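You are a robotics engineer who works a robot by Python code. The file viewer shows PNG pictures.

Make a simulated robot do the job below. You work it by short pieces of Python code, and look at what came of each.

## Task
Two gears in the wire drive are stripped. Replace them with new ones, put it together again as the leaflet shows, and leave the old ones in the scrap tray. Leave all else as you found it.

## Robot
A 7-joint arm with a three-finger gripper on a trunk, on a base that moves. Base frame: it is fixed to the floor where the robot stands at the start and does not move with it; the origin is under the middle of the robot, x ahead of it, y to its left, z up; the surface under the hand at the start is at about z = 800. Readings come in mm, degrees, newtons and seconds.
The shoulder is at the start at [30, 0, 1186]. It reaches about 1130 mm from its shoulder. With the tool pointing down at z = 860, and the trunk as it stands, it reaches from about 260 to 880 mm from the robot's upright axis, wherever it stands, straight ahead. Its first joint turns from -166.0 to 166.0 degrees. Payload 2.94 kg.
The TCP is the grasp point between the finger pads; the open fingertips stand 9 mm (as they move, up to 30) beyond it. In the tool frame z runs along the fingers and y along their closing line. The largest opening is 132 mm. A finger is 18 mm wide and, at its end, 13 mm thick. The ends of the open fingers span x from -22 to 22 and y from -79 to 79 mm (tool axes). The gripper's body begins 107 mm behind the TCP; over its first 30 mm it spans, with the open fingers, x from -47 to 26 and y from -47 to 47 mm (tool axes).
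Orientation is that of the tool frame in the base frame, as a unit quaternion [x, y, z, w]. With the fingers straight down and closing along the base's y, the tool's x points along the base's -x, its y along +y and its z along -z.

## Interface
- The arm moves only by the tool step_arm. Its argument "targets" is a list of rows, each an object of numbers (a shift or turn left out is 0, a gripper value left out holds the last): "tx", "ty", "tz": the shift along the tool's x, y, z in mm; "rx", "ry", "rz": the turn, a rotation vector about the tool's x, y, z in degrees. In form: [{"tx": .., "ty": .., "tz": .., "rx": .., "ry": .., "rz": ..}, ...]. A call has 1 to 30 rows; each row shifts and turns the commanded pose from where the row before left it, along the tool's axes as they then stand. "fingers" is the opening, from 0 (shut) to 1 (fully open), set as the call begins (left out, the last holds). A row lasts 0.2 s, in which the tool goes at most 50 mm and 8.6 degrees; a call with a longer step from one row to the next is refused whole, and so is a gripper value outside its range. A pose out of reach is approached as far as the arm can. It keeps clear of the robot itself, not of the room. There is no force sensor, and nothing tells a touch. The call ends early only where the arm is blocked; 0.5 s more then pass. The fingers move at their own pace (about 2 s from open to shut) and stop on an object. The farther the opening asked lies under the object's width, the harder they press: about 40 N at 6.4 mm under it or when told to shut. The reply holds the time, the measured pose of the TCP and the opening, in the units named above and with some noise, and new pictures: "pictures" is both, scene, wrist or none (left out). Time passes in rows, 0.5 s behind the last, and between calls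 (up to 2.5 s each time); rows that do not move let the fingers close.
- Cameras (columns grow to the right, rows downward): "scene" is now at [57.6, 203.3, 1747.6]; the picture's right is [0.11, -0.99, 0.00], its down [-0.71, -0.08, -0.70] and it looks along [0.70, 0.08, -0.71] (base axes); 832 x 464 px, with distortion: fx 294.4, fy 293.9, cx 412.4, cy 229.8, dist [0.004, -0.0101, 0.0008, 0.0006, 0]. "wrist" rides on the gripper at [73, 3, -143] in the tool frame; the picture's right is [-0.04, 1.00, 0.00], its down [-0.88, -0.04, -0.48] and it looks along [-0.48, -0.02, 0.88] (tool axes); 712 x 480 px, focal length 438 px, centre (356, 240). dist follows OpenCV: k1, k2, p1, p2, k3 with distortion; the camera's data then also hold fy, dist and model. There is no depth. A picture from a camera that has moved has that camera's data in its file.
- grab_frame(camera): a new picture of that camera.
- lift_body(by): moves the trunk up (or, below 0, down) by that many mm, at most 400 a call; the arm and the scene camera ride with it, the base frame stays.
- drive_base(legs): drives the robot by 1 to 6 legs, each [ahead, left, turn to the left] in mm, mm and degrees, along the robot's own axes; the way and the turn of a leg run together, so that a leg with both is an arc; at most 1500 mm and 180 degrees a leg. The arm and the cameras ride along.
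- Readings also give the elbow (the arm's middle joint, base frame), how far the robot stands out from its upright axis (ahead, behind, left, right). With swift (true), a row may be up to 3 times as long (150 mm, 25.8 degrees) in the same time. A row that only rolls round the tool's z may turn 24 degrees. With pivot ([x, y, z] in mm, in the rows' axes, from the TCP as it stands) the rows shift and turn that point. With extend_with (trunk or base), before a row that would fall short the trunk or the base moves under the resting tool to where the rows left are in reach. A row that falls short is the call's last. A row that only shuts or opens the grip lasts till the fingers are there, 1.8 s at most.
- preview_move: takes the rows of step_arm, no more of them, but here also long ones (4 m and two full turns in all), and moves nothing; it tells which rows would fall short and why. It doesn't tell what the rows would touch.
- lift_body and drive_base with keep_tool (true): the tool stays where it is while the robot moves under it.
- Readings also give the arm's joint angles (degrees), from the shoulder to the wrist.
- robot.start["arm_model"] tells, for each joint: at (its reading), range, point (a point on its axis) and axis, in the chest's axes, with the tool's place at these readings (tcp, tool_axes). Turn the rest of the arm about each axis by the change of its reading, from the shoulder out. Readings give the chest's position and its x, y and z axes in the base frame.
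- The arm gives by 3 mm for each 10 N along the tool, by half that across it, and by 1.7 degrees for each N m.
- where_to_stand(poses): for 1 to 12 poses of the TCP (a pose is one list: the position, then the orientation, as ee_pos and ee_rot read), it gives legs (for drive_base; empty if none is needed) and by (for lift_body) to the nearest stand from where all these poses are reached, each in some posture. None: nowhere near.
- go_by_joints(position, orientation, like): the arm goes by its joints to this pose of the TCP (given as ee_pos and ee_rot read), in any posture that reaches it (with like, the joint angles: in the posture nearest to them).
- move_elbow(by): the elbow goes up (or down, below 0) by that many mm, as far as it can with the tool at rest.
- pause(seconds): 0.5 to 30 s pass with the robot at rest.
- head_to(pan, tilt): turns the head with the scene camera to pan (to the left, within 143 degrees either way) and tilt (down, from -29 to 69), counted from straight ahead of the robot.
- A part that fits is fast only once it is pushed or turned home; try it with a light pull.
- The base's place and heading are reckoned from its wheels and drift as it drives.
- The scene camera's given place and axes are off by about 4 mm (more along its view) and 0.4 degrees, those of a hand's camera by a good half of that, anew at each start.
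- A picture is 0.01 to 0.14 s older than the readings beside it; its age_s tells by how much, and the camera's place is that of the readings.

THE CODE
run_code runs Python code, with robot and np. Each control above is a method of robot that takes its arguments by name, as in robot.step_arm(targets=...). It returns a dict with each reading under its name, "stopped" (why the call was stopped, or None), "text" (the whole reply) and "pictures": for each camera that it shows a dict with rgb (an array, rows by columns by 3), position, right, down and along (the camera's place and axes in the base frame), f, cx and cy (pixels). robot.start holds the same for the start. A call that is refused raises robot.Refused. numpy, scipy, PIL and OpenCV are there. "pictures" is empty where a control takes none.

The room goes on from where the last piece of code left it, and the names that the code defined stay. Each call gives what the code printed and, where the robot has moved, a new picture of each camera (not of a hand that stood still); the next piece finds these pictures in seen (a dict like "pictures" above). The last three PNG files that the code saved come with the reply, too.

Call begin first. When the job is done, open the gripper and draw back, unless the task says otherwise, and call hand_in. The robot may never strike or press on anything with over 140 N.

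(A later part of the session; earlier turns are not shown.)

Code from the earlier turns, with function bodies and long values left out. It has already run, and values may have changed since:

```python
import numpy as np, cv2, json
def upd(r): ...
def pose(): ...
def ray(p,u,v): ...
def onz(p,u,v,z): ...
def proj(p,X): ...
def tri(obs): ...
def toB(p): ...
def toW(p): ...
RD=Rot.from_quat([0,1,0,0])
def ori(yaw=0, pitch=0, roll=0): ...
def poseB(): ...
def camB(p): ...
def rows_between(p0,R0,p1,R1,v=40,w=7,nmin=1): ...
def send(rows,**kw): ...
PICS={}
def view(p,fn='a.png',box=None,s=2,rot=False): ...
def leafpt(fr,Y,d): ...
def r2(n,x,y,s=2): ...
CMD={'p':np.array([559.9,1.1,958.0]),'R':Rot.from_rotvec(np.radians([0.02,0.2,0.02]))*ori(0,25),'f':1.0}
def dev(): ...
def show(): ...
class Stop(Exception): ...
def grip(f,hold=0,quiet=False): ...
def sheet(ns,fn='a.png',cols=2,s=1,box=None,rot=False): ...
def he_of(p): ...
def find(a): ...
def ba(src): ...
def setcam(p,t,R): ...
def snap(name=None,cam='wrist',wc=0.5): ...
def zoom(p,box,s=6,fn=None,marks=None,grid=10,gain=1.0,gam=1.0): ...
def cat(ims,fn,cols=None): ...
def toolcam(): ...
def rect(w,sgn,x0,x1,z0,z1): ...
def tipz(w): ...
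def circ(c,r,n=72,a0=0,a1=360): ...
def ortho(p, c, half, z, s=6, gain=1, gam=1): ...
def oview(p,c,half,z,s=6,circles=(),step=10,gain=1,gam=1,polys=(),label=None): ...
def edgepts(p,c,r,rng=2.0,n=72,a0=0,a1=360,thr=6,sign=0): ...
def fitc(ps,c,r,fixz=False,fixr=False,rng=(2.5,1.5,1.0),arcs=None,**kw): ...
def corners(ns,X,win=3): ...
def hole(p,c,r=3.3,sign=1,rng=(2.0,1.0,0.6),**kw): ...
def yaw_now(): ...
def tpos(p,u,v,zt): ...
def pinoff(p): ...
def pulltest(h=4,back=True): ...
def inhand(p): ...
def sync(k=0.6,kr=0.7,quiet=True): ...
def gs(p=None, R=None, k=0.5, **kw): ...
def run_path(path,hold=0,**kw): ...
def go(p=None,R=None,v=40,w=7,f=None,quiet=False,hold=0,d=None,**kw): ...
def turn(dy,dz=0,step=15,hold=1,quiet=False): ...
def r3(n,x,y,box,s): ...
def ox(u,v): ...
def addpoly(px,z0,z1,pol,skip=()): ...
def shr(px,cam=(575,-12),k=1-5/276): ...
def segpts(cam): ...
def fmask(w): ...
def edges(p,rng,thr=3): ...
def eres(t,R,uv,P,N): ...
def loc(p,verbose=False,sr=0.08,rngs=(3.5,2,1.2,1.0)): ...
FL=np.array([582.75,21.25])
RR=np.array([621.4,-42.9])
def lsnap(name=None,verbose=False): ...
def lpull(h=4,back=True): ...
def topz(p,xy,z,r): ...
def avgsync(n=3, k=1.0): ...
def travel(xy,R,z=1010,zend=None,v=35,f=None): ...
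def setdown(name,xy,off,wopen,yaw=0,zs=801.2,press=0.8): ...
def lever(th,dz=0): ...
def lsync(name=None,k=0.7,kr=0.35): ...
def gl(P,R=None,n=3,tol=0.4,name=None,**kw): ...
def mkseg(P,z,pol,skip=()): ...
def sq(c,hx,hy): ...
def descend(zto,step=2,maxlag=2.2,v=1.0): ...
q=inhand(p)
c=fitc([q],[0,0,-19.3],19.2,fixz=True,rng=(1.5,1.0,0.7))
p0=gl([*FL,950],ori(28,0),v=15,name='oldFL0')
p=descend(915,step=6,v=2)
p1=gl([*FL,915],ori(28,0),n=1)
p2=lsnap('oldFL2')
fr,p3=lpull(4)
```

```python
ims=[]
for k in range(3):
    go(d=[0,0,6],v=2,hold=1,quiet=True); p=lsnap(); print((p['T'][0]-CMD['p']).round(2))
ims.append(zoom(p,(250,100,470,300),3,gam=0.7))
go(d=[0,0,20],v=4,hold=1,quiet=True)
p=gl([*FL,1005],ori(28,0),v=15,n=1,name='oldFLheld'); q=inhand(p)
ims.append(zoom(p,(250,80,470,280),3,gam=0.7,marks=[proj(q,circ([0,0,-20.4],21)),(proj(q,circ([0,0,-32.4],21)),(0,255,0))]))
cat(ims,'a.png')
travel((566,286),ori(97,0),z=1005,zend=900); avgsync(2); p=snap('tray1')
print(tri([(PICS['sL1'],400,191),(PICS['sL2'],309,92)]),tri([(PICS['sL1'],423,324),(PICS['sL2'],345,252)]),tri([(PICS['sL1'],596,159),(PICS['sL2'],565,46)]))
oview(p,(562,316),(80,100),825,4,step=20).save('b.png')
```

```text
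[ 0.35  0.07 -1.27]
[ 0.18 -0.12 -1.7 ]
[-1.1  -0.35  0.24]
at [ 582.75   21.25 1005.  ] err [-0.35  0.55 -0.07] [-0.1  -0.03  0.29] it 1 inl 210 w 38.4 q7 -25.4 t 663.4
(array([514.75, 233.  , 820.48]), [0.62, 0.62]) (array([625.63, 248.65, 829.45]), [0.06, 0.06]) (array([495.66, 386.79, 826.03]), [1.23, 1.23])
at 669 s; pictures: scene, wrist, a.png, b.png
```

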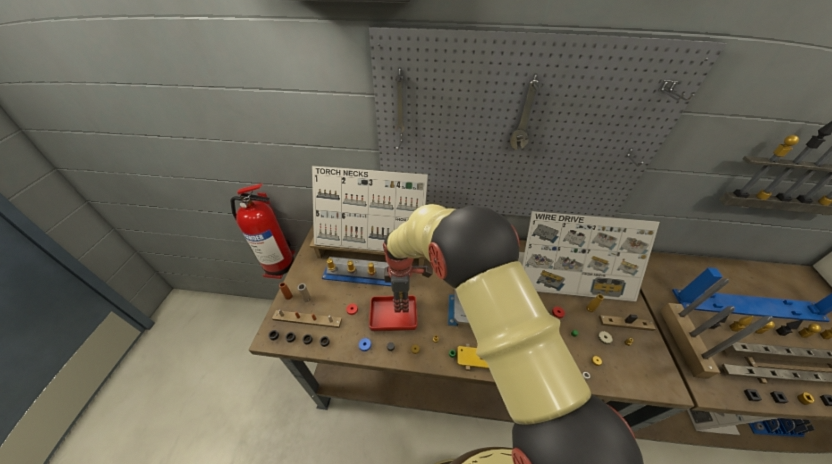

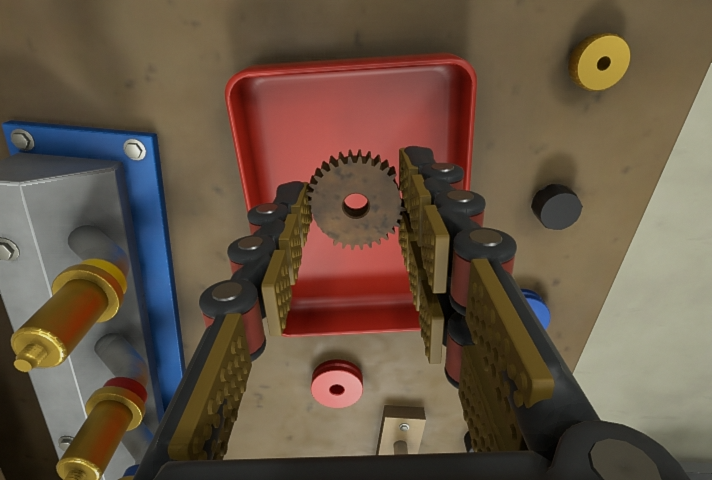

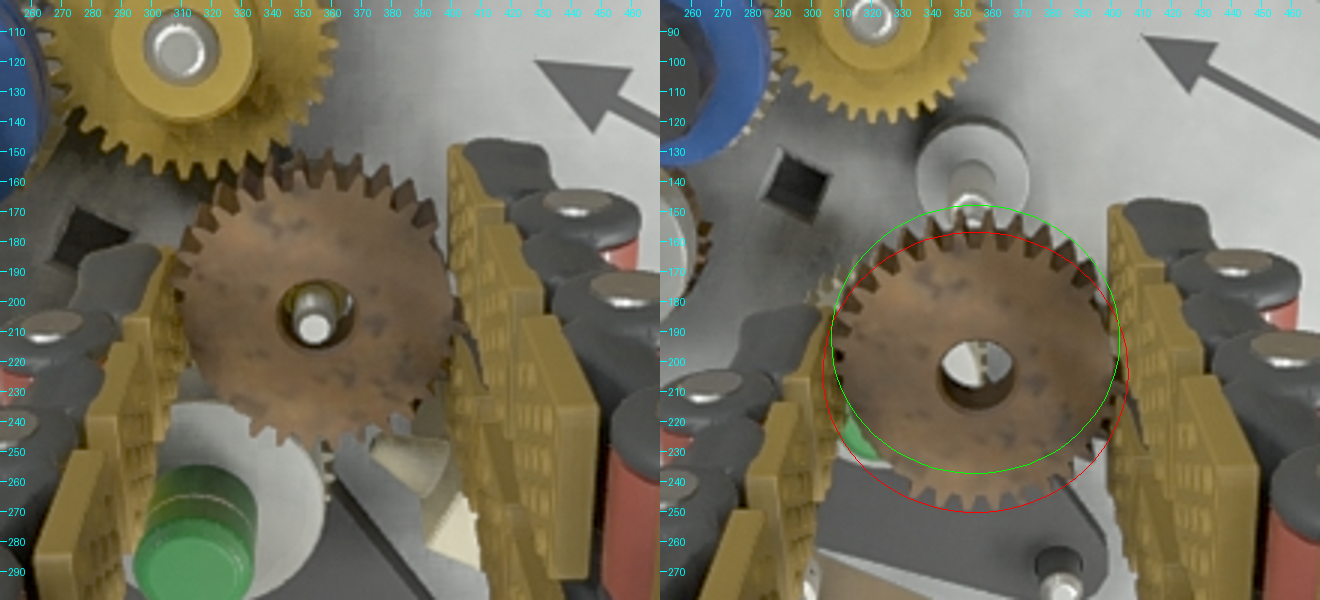

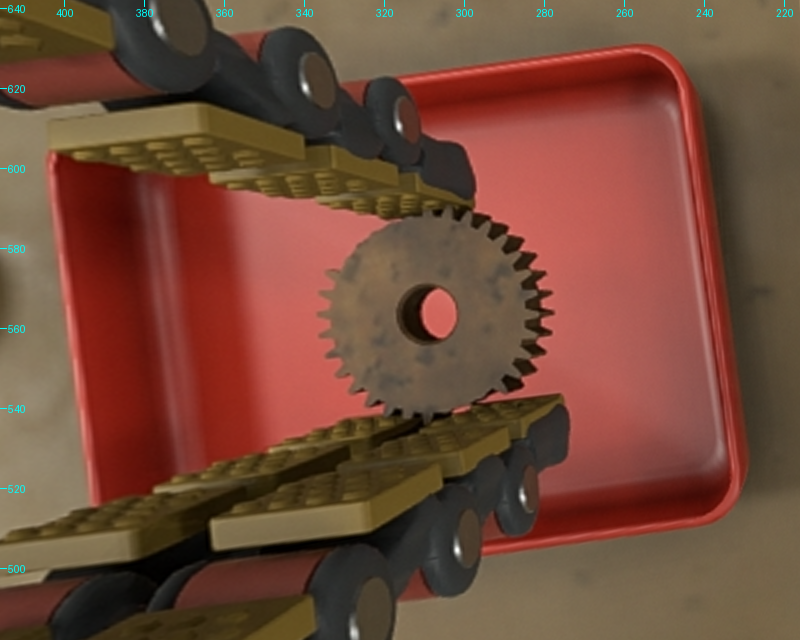

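```python
def tray_put(xy,off):
    go([*xy,803.5+off+22],ori(97,0),v=15,hold=2,quiet=True); print(avgsync(3))
    go([*xy,803.5+off+5],v=6,hold=1,quiet=True); go([*xy,803.5+off-1],v=1.5,hold=2)
    a=snap(); grip(48,hold=1,quiet=True); b=snap(); go(d=[0,0,45],v=8,hold=2,quiet=True); c=snap()
    cat([zoom(x,(260,110,450,280),3,gam=0.7) for x in (a,b,c)],'a.png')
tray_put((566,286),31.5)
travel(RR,ori(-152,0),f=46)
p0=gl([*RR,960],ori(-152,0),v=15,name='grey0')
print(fitc([p0],[*RR,906.9],19.2,fixz=True,rng=(1.0,0.7)))
```

```text
[0.32 0.39 1.45]
t 674.8 cmd [566. 286. 834.] [96.9 -0.1  0.1] dev [0.2 0.3 0.1] [ 0.  -0.2  0. ] w 38.4 q [-28.7, 31.5, 35.7, 78.6, 0.0, 33.9, -68.5] trunk -254.0
weak fix
at [621.4 -42.9 960. ] err [-10.23  64.27  -0.28] [  0.01  -0.32 -30.45] it 0 inl 27 w 46.0 q7 -172.3 t 683.4
(array([622.16, -42.38, 906.9 ]), 19.28, 23, 0.23)
at 683 s; pictures: scene, wrist, a.png
```

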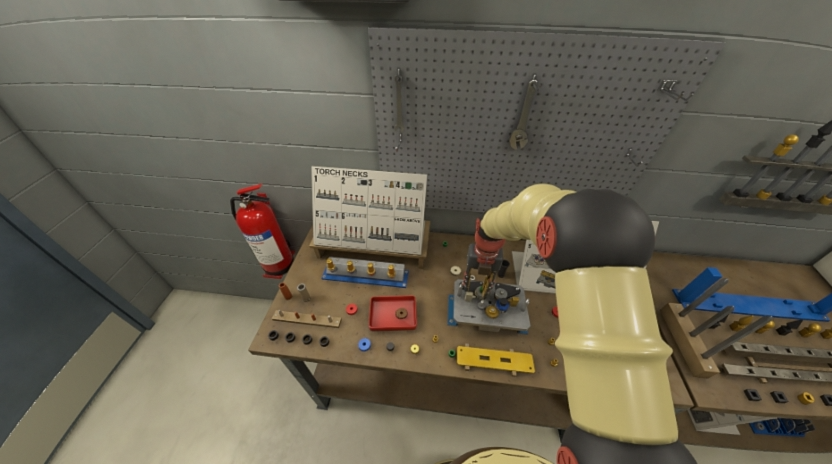

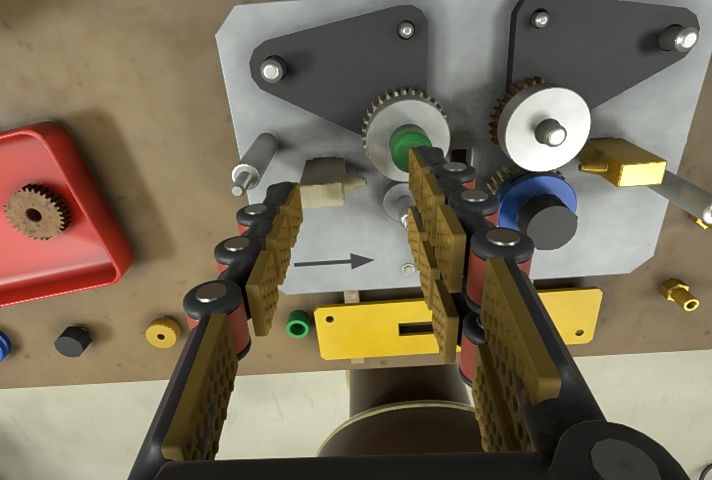

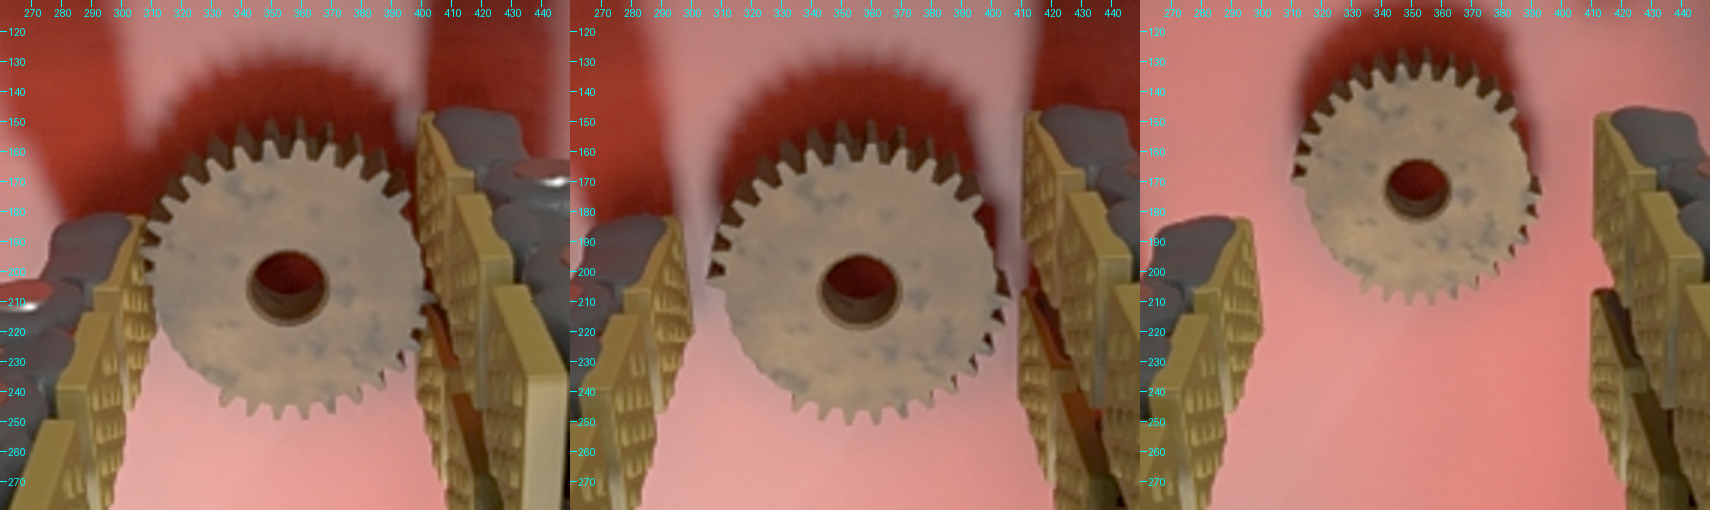

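```python
_rp=run_path
def run_path(path,hold=0,**kw):
    r=_rp(path,hold,**kw); d,a=dev()
    if np.linalg.norm(d)>12 or np.linalg.norm(a)>4:
        CMD['p'],CMD['R']=poseB(); print(r['text']); raise Stop('fell short %s %s'%(d,a))
    return r
def yawof(R): return (R*RD.inv()).as_euler('ZYX',degrees=True)[0]
def travel(xy,R,z=1010,zend=None,v=35,f=None):
    if CMD['p'][2]<z-1: go([*CMD['p'][:2],z],quiet=True,v=30)
    y0,y1=yawof(CMD['R']),yawof(R)
    if abs(y1-y0)>170:
        go([*((CMD['p'][:2]+np.array(xy))/2),z],ori((y0+y1)/2,0),v=v,quiet=True,f=f)
    go([*xy,z],R,v=v,quiet=True,f=f,hold=2)
    if zend is not None: go([*xy,zend],R,v=30,quiet=True,hold=3)
CMD['p'],CMD['R']=poseB(); show()
go(d=[0,0,50],hold=2); sync(0.7)
turn(-90,step=20)
travel(RR,ori(-152,0),f=46)
p0=gl([*RR,975],ori(-152,0),v=15,name='grey0')
print(fitc([p0],[*RR,906.9],19.2,fixz=True,rng=(1.0,0.7)))
```

```text
t 683.4 cmd [606.9  48.3 959.7] [177.5  -0.3   0.1] dev [0. 0. 0.] [0. 0. 0.] w 46.0 q [-5.4, 17.3, 33.3, 87.3, -0.1, 41.5, -172.3] trunk -254.0
t 684.6 cmd [ 606.9   48.3 1009.7] [177.5  -0.3   0.1] dev [ 0.4 -1.   0.7] [-0.1  0.  -0. ] w 46.0 q [-5.4, 14.1, 30.9, 87.7, -0.1, 46.7, -172.4] trunk -254.0
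t 686.1 cmd [ 607.5   47.3 1009.9] [87.5 -0.1 -0.3] dev [-1.9 -0.2 -1.2] [0.  0.2 0. ] w 46.0 q [-5.3, 14.2, 31.0, 87.8, 0.0, 46.8, -82.5] trunk -254.0
at [621.4 -42.9 975. ] err [-0.68 -0.5   0.32] [0.19 0.05 0.09] it 3 inl 221 w 46.0 q7 147.8 t 697.7
(array([621.64, -42.61, 906.9 ]), 19.09, 71, 0.09)
at 698 s; pictures: scene, wrist
```

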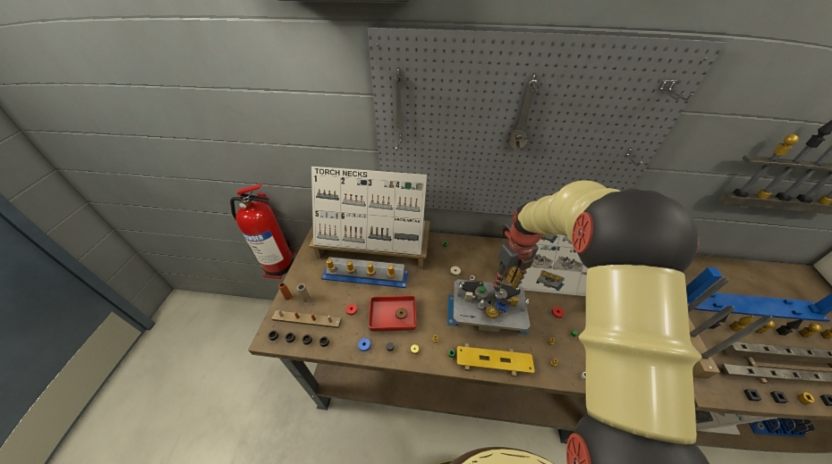

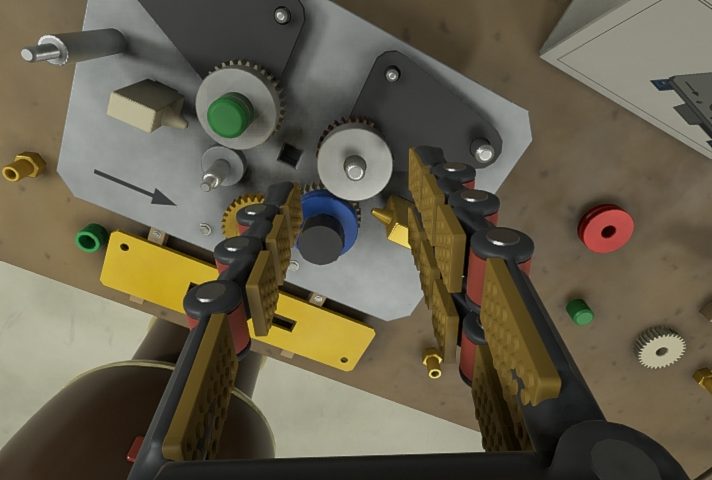

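```python
RRc=np.array([621.5,-42.7])
p0=gl([*RRc,948],ori(-152,0),v=8)
p=descend(927,step=7,v=2.5)
p1=gl([*RRc,927],ori(-152,0),n=1)
grip(33,hold=3)
p2=lsnap('grey1'); print(p2['T'][0])
fr,p3=lpull(4)
cat([zoom(x,(250,60,470,280),3,gam=0.7) for x in (p2,p3)],'a.png',2)
```

```text
at [621.5 -42.7 948. ] err [ 0.27 -0.14 -0.8 ] [0.09 0.18 0.09] it 3 inl 222 w 46.0 q7 148.0 t 701.3
 z cmd 941.0 true 939.85 lag [ 0.5  -0.86 -1.15] rd -1.4
 z cmd 934.0 true 934.21 lag [ 1.28 -0.62  0.21] rd -1.1
 z cmd 927.0 true 927.52 lag [-0.07 -0.84  0.53] rd -0.6
at [621.5 -42.7 927. ] err [ 0.06  0.5  -0.33] [0.14 0.22 0.05] it 1 inl 204 w 46.0 q7 148.0 t 705.7
t 707.3 cmd [621.4 -42.7 927. ] [-152.    0.    0.] dev [0.8 0.7 0.6] [ 0.2 -0.2  0.1] w 37.8 q [3.5, 21.6, 33.8, 84.4, 0.4, 39.8, 147.9] trunk -254.0
[621.64 -41.9  927.21]
pull 4 rose 3.13
at 708 s; pictures: scene, wrist, a.png
```

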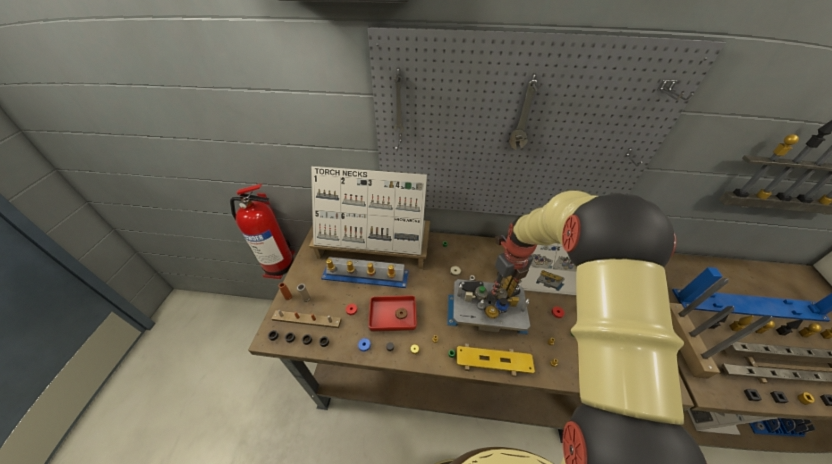

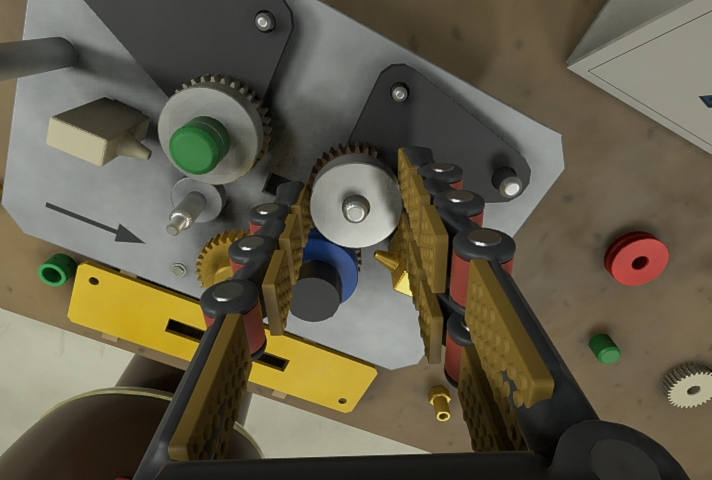

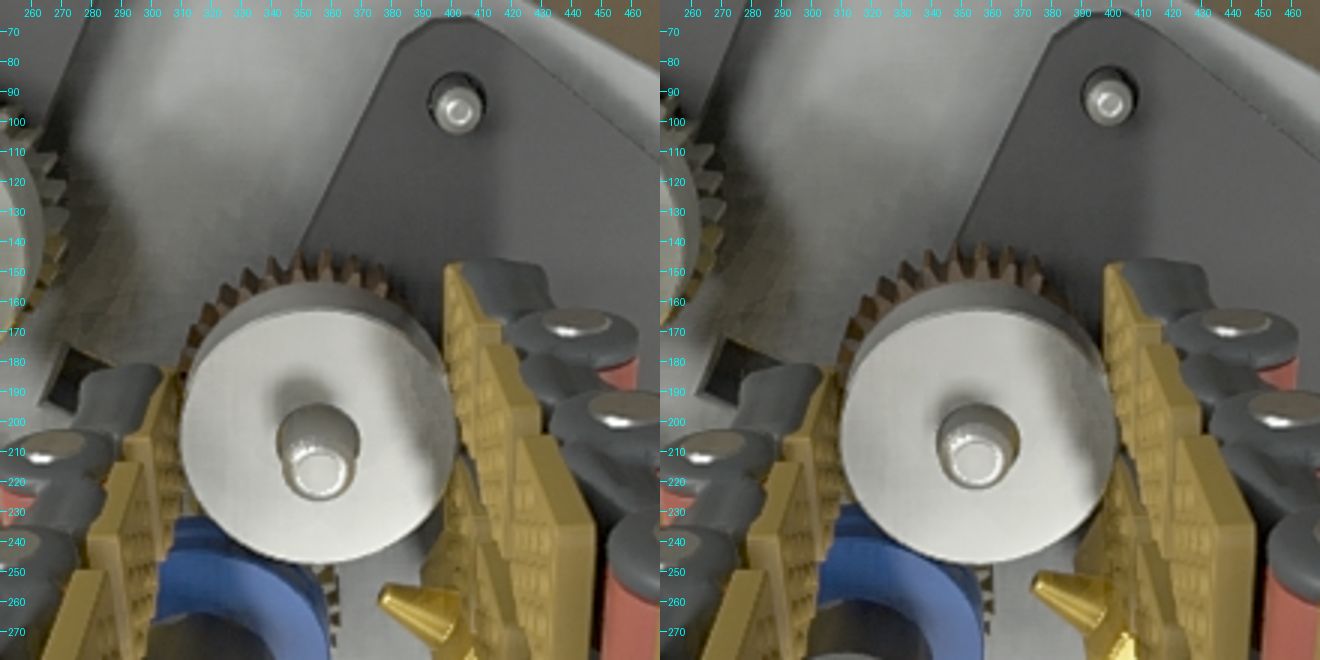

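```python
PL=[]
for k in range(4):
    go([*RRc,CMD['p'][2]+6],v=2,hold=1,quiet=True); p=lsnap(); PL.append(p); print((p['T'][0]-CMD['p']).round(2))
cat([oview(x,(645,-60),(40,60),882,4,gam=0.6) for x in [p2]+PL],'b.png',3)
```

```text
[-0.53  0.39 -1.03]
[ 0.04  0.12 -1.98]
[-0.92 -0.07 -1.73]
[ 0.54 -0.31 -1.5 ]
at 713 s; pictures: scene, wrist, b.png
```

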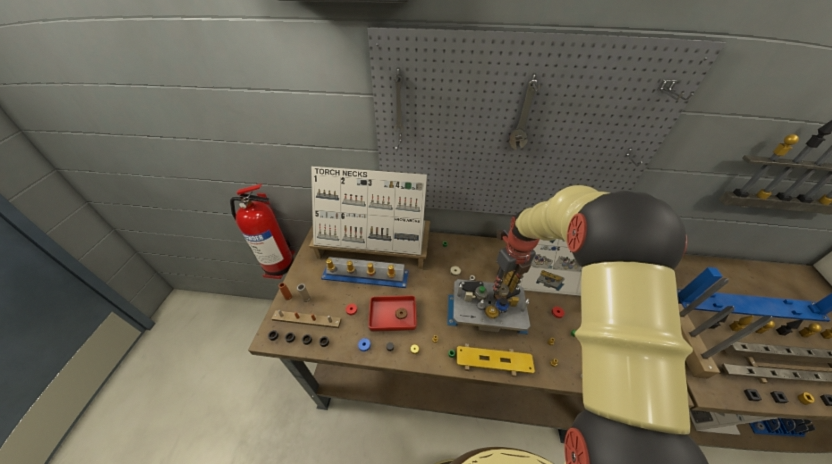

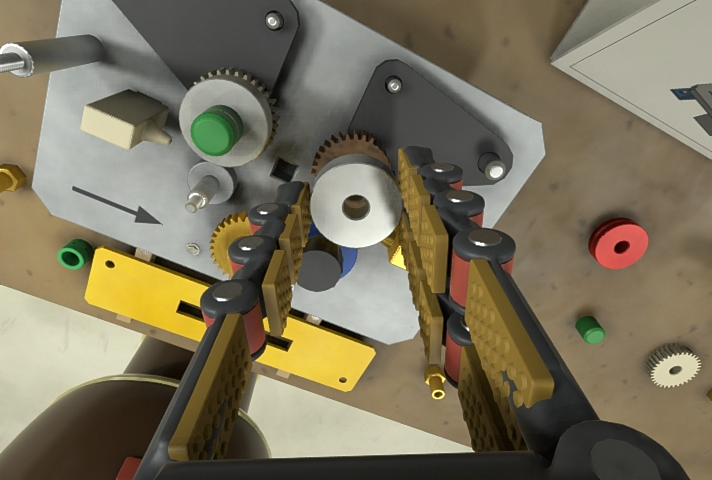

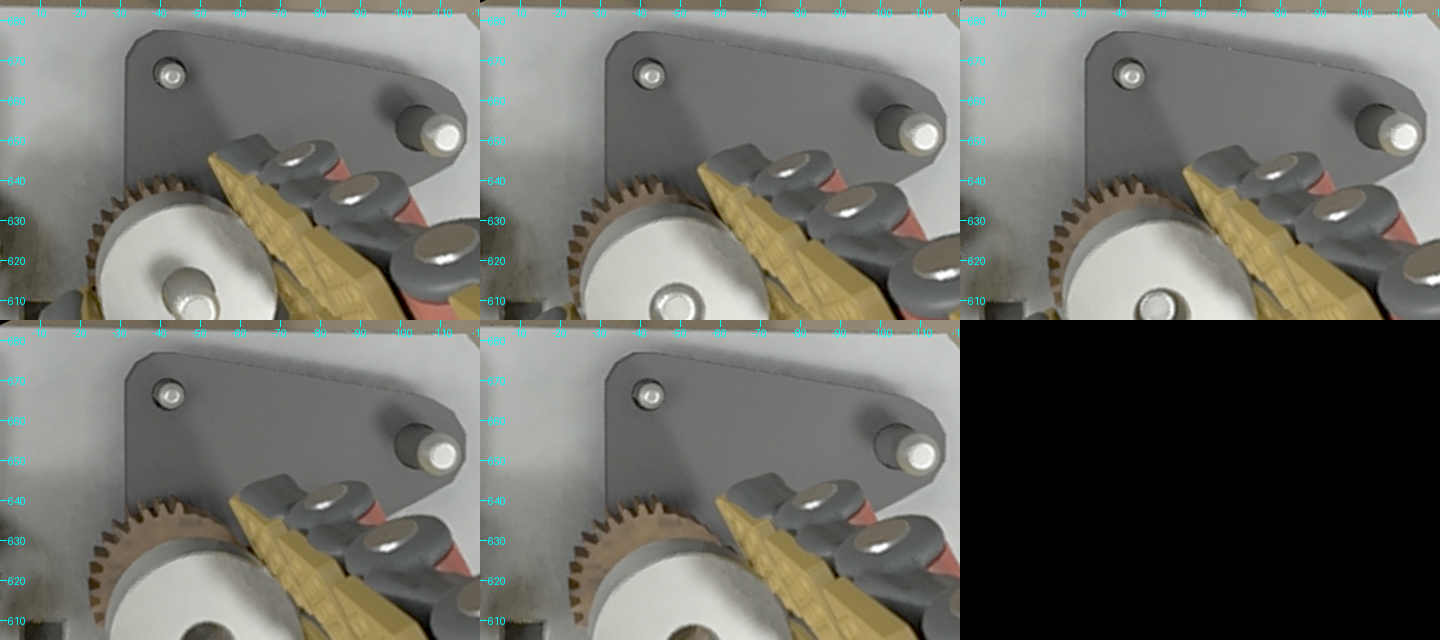

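```python
go(d=[0,0,15],v=4,quiet=True)
setdown('grey',(450,-440),32.2,50,zs=801.0,press=0.8)
travel(RRc,ori(-152,0),f=48)
p0=gl([*RRc,950],ori(-152,0),v=15,name='oldRR0')
p1=gl([*RRc,932],ori(-152,0),v=4,name='oldRR1')
p=descend(916,step=6,v=2)
p1=gl([*RRc,915.5],ori(-152,0),n=1)
grip(35,hold=3)
p2=lsnap('oldRR2'); print(p2['T'][0])
fr,p3=lpull(4)
cat([zoom(x,(250,60,470,280),3,gam=0.7) for x in (p0,p1,p2,p3)],'b.png',2)
```

```text
sync [ 0.2  0.7 -1. ]
t 727.1 cmd [ 450.  -440.   832.4] [0. 0. 0.] dev [ 0.9 -0.1  0.4] [-0.2  0.1  0.2] w 37.8 q [45.6, 31.2, 36.1, 79.1, -0.1, 33.2, -46.2] trunk -254.0
at [621.5 -42.7 950. ] err [-0.19  0.18  0.18] [-0.22  0.01  0.2 ] it 2 inl 217 w 48.0 q7 148.3 t 740.6
at [621.5 -42.7 932. ] err [ 0.3   0.06 -0.53] [ 0.23  0.11 -0.3 ] it 3 inl 219 w 48.0 q7 148.1 t 744.7
 z cmd 926.0 true 926.78 lag [0.19 0.2  0.79] rd -0.4
 z cmd 920.0 true 920.73 lag [0.19 1.   0.75] rd -0.0
 z cmd 916.0 true 916.65 lag [0.55 0.78 0.66] rd -0.5
at [621.5 -42.7 915.5] err [-0.6  -0.35  0.24] [ 0.21 -0.27  0.18] it 1 inl 179 w 48.0 q7 147.5 t 749.0
t 750.6 cmd [621.5 -42.7 915.5] [-152.    0.    0.] dev [-0.6  1.1 -0.9] [ 0.1 -0.1  0.3] w 38.4 q [3.6, 22.3, 34.3, 84.3, 0.4, 38.6, 147.6] trunk -254.0
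[620.67 -43.03 915.57]
pull 4 rose 2.98
at 752 s; pictures: scene, wrist, a.png, b.png
```

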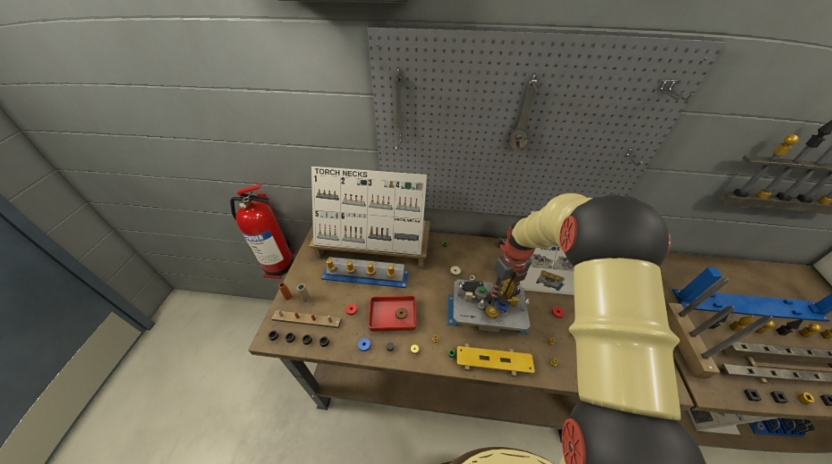

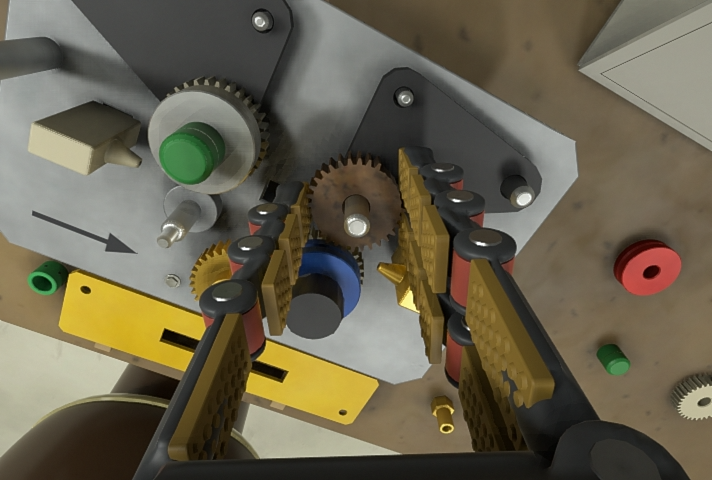

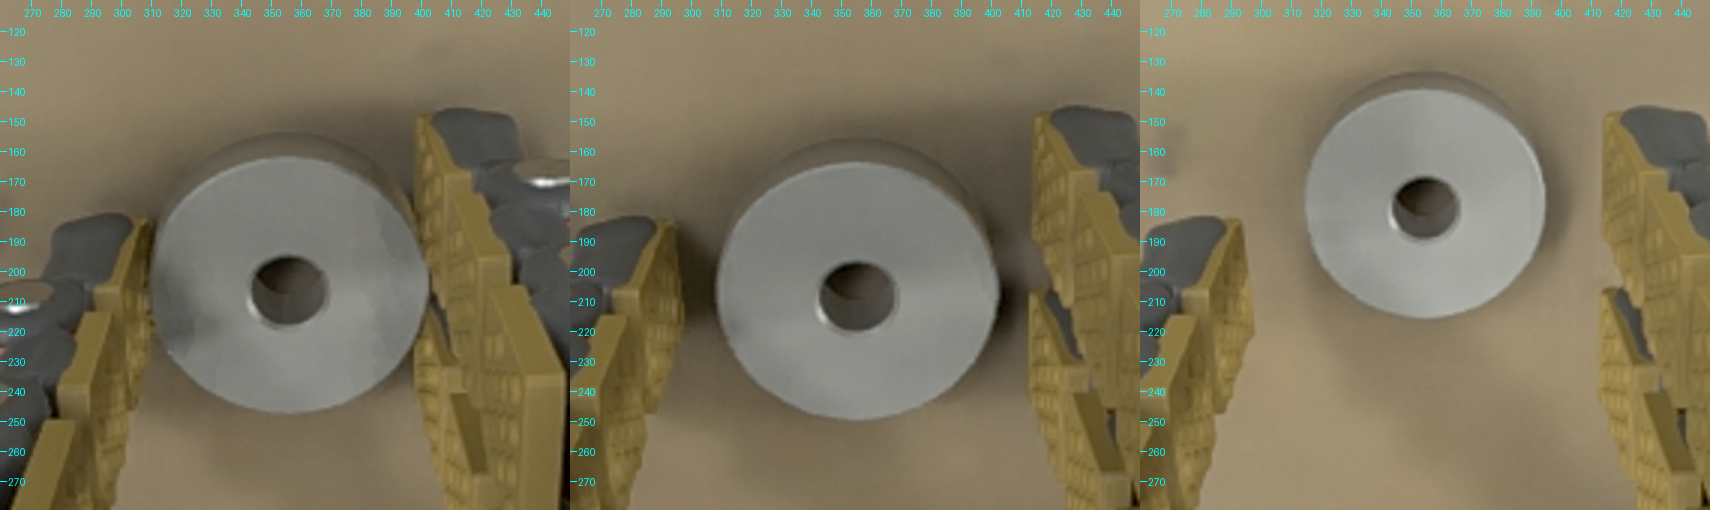

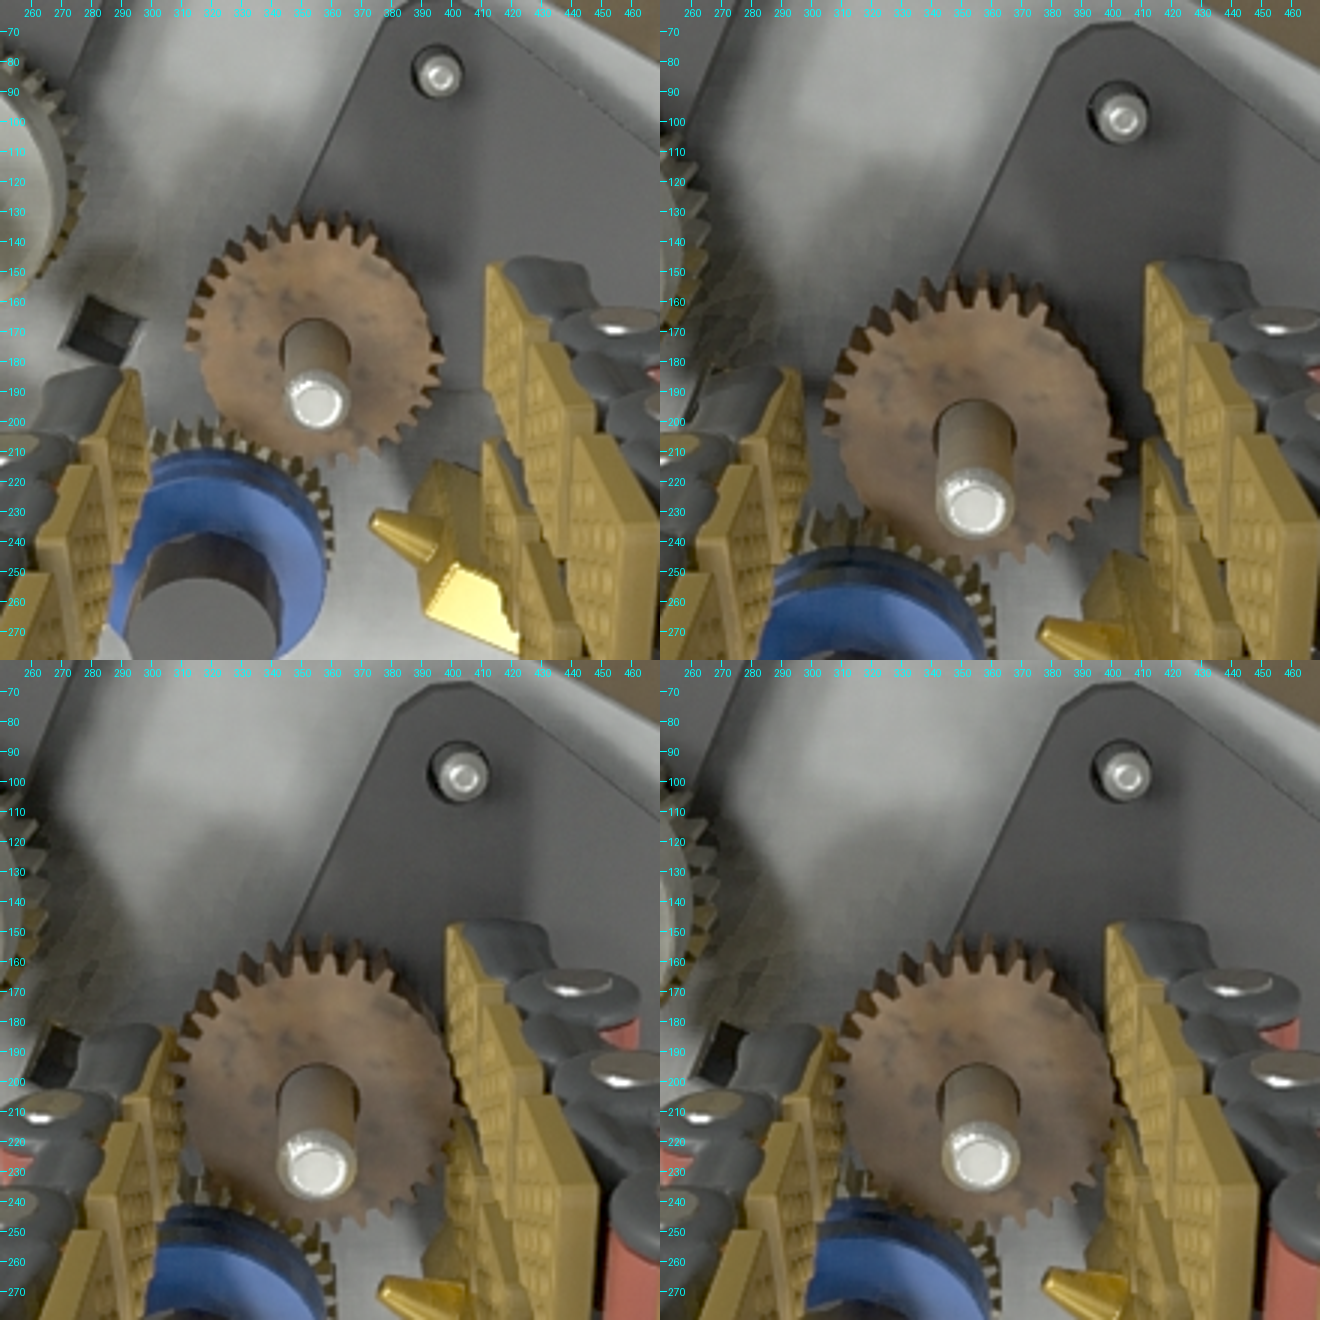

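```python
PL=[]
for k in range(5):
    go([621.1,-42.9,CMD['p'][2]+(3 if k<2 else 5)],v=1.5,hold=1,quiet=True); p=lsnap(); PL.append(p); print((p['T'][0]-CMD['p']).round(2))
    if k==1: break
cat([oview(x,(640,-60),(45,60),882,4,gam=0.6) for x in [p2,p3]+PL],'b.png',2)
```

```text
[ 0.09 -0.28 -1.58]
[0.15 0.71 0.24]
at 753 s; pictures: scene, wrist, b.png
```

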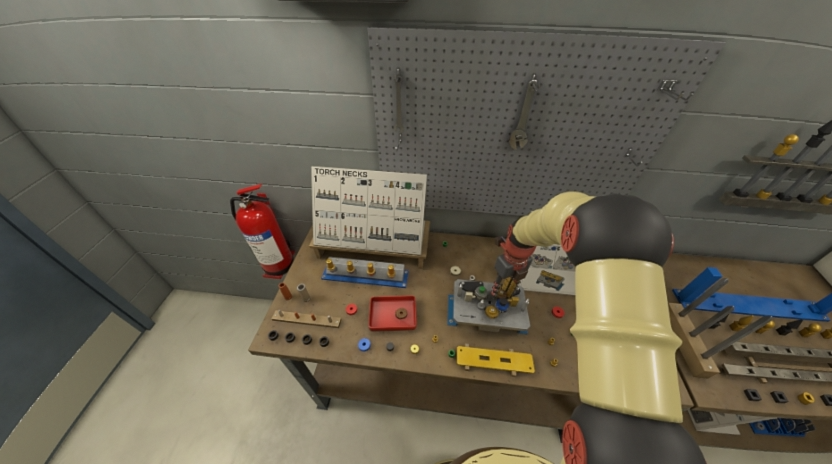

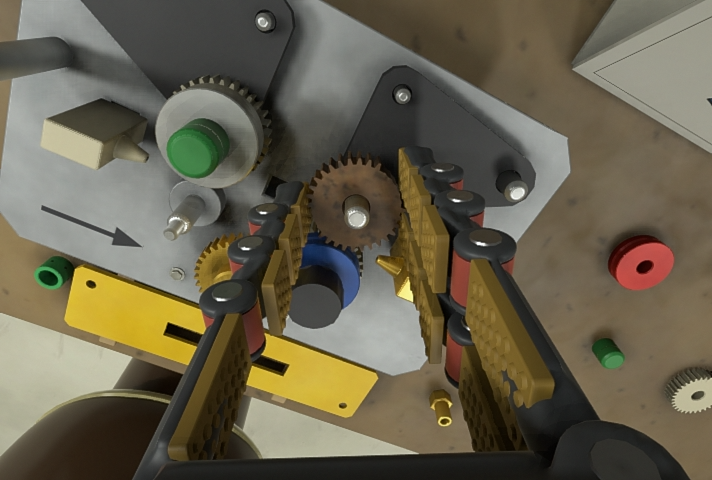

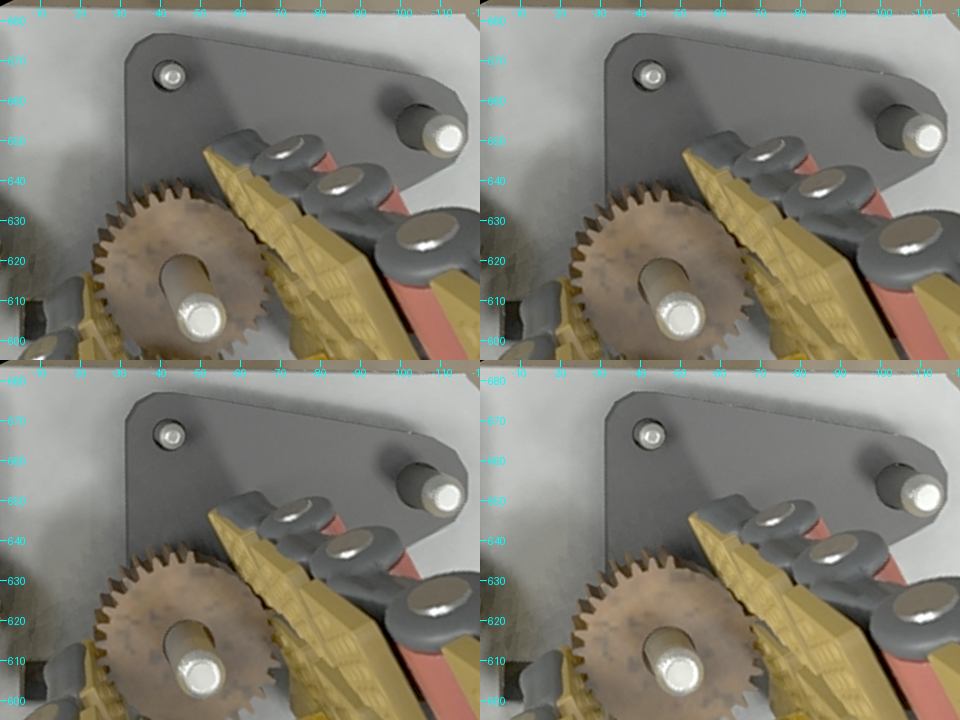

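```python
PL=[]
for k in range(7):
    go([621.2,-42.9,CMD['p'][2]+4],v=2,hold=1,quiet=True); p=lsnap(); PL.append(p)
    hc=fitc([p],[667,-41.6,882],4,fixz=True,rng=(1.2,0.8),arcs=[(-20,140)],thr=2)
    print((p['T'][0]-CMD['p']).round(2),hc)
    if np.linalg.norm(hc[0][:2]-[667,-41.6])>1.5: print('arm moved?'); break
cat([oview(x,(640,-60),(45,60),882,3,gam=0.6) for x in PL],'b.png',4)
```

```text
[ 0.29  0.75 -1.08] (array([667.26, -41.6 , 882.  ]), 3.42, 32, 0.08)
[-0.65  0.41 -0.11] (array([666.25, -41.79, 882.  ]), 4.01, 31, 0.04)
[-0.23  0.14 -0.32] (array([666.2 , -41.75, 882.  ]), 3.97, 21, 0.04)
[-0.56  0.68  0.13] (array([666.05, -41.75, 882.  ]), 3.97, 29, 0.05)
[-0.23  0.95  0.14] (array([666.22, -41.84, 882.  ]), 4.04, 29, 0.04)
[-0.03 -0.17  0.11] (array([666.23, -41.84, 882.  ]), 4.06, 30, 0.04)
[-0.42  0.09  0.31] (array([666.27, -41.66, 882.  ]), 3.98, 29, 0.05)
at 760 s; pictures: scene, wrist, b.png
```

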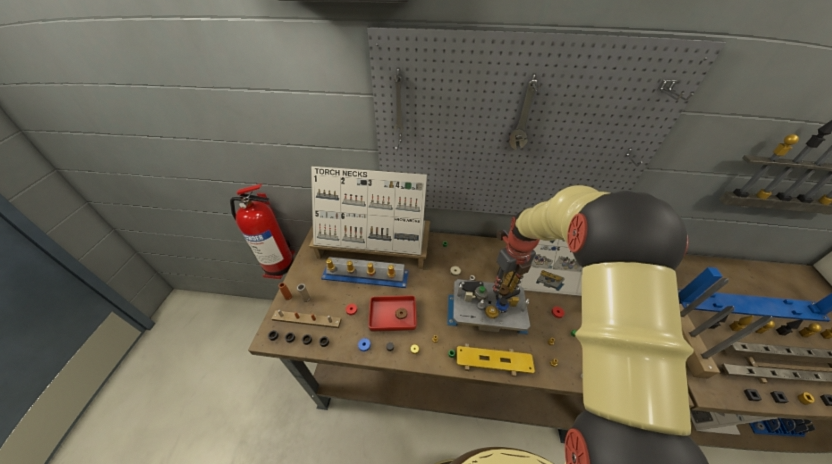

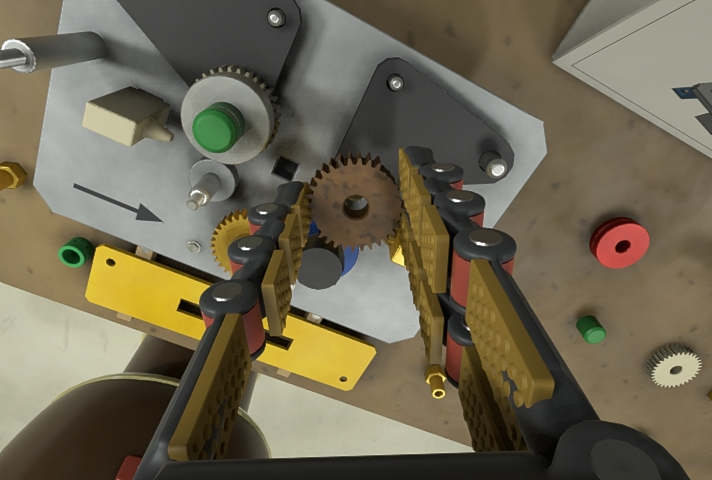

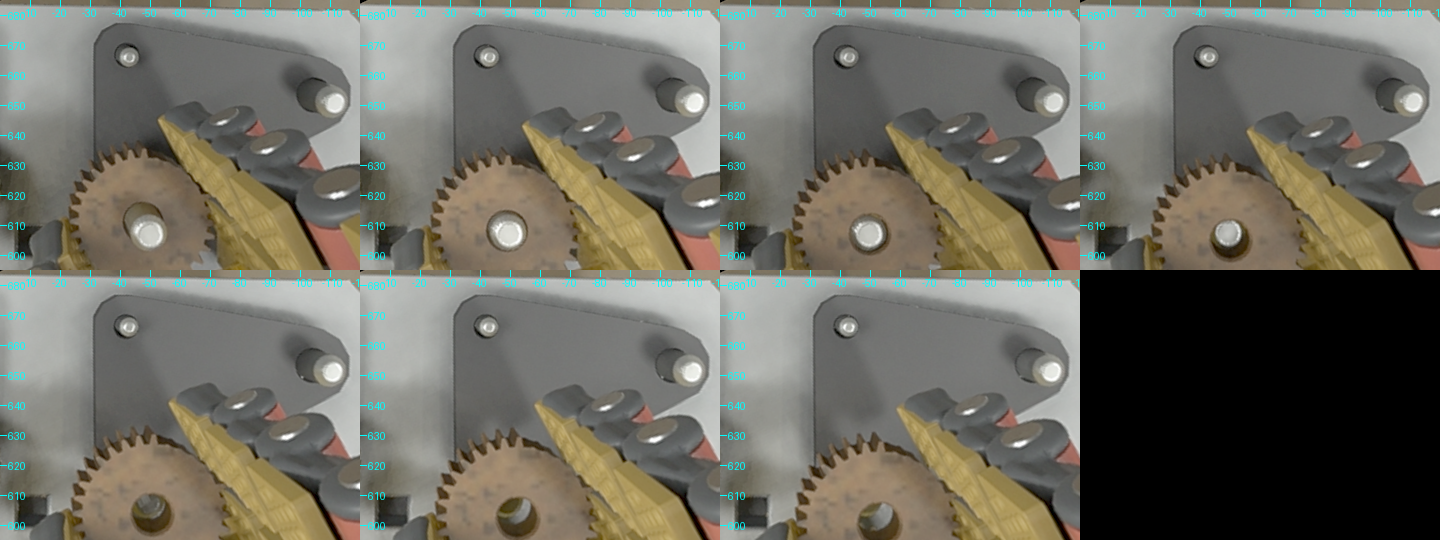

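```python
go(d=[0,0,12],v=4,quiet=True)
travel((558.5,345),ori(97,0),z=1010,zend=900)
tray_put((558.5,345),31.5)
travel((602,-10),ori(0,0),f=110)
gl([602,-10,965],ori(-1,0),n=1,name='e1')
gl([602,-10,965],ori(-91,0),n=0,name='e2')
go([602,-10,975],ori(0,0),quiet=True)
gl([602,-10,965],ori(89,0),n=0,name='e3')
gl([610,-10,970],ori(160,0),n=0,name='e4')
sheet(['e1','e2','e3','e4'],'b.png',cols=2,box=(190,30,530,310),s=2.1)
```

```text
[ 0.14  0.79 -1.29]
t 777.2 cmd [558.5 345.  834. ] [96.9 -0.1 -0.1] dev [0.9 0.5 0.1] [-0.  0. -0.] w 38.4 q [-33.7, 34.4, 34.0, 75.1, -0.1, 36.1, -63.3] trunk -254.0
at [602. -10. 965.] err [-0.05 -1.14  1.22] [ 0.11 -0.17  0.22] it 1 inl 187 w 110.1 q7 -0.2 t 787.2
at [602. -10. 965.] err [2.22 0.46 1.8 ] [-0.24  0.05  0.2 ] it 0 inl 244 w 110.1 q7 90.5 t 790.5
at [602. -10. 965.] err [1.35 0.41 1.68] [0.04 0.11 0.21] it 0 inl 223 w 110.1 q7 -89.8 t 797.1
at [610. -10. 970.] err [ 1.74 -0.07  1.87] [ 0.05 -0.13  0.01] it 0 inl 237 w 110.1 q7 -160.6 t 800.0
at 800 s; pictures: scene, wrist, a.png, b.png
```

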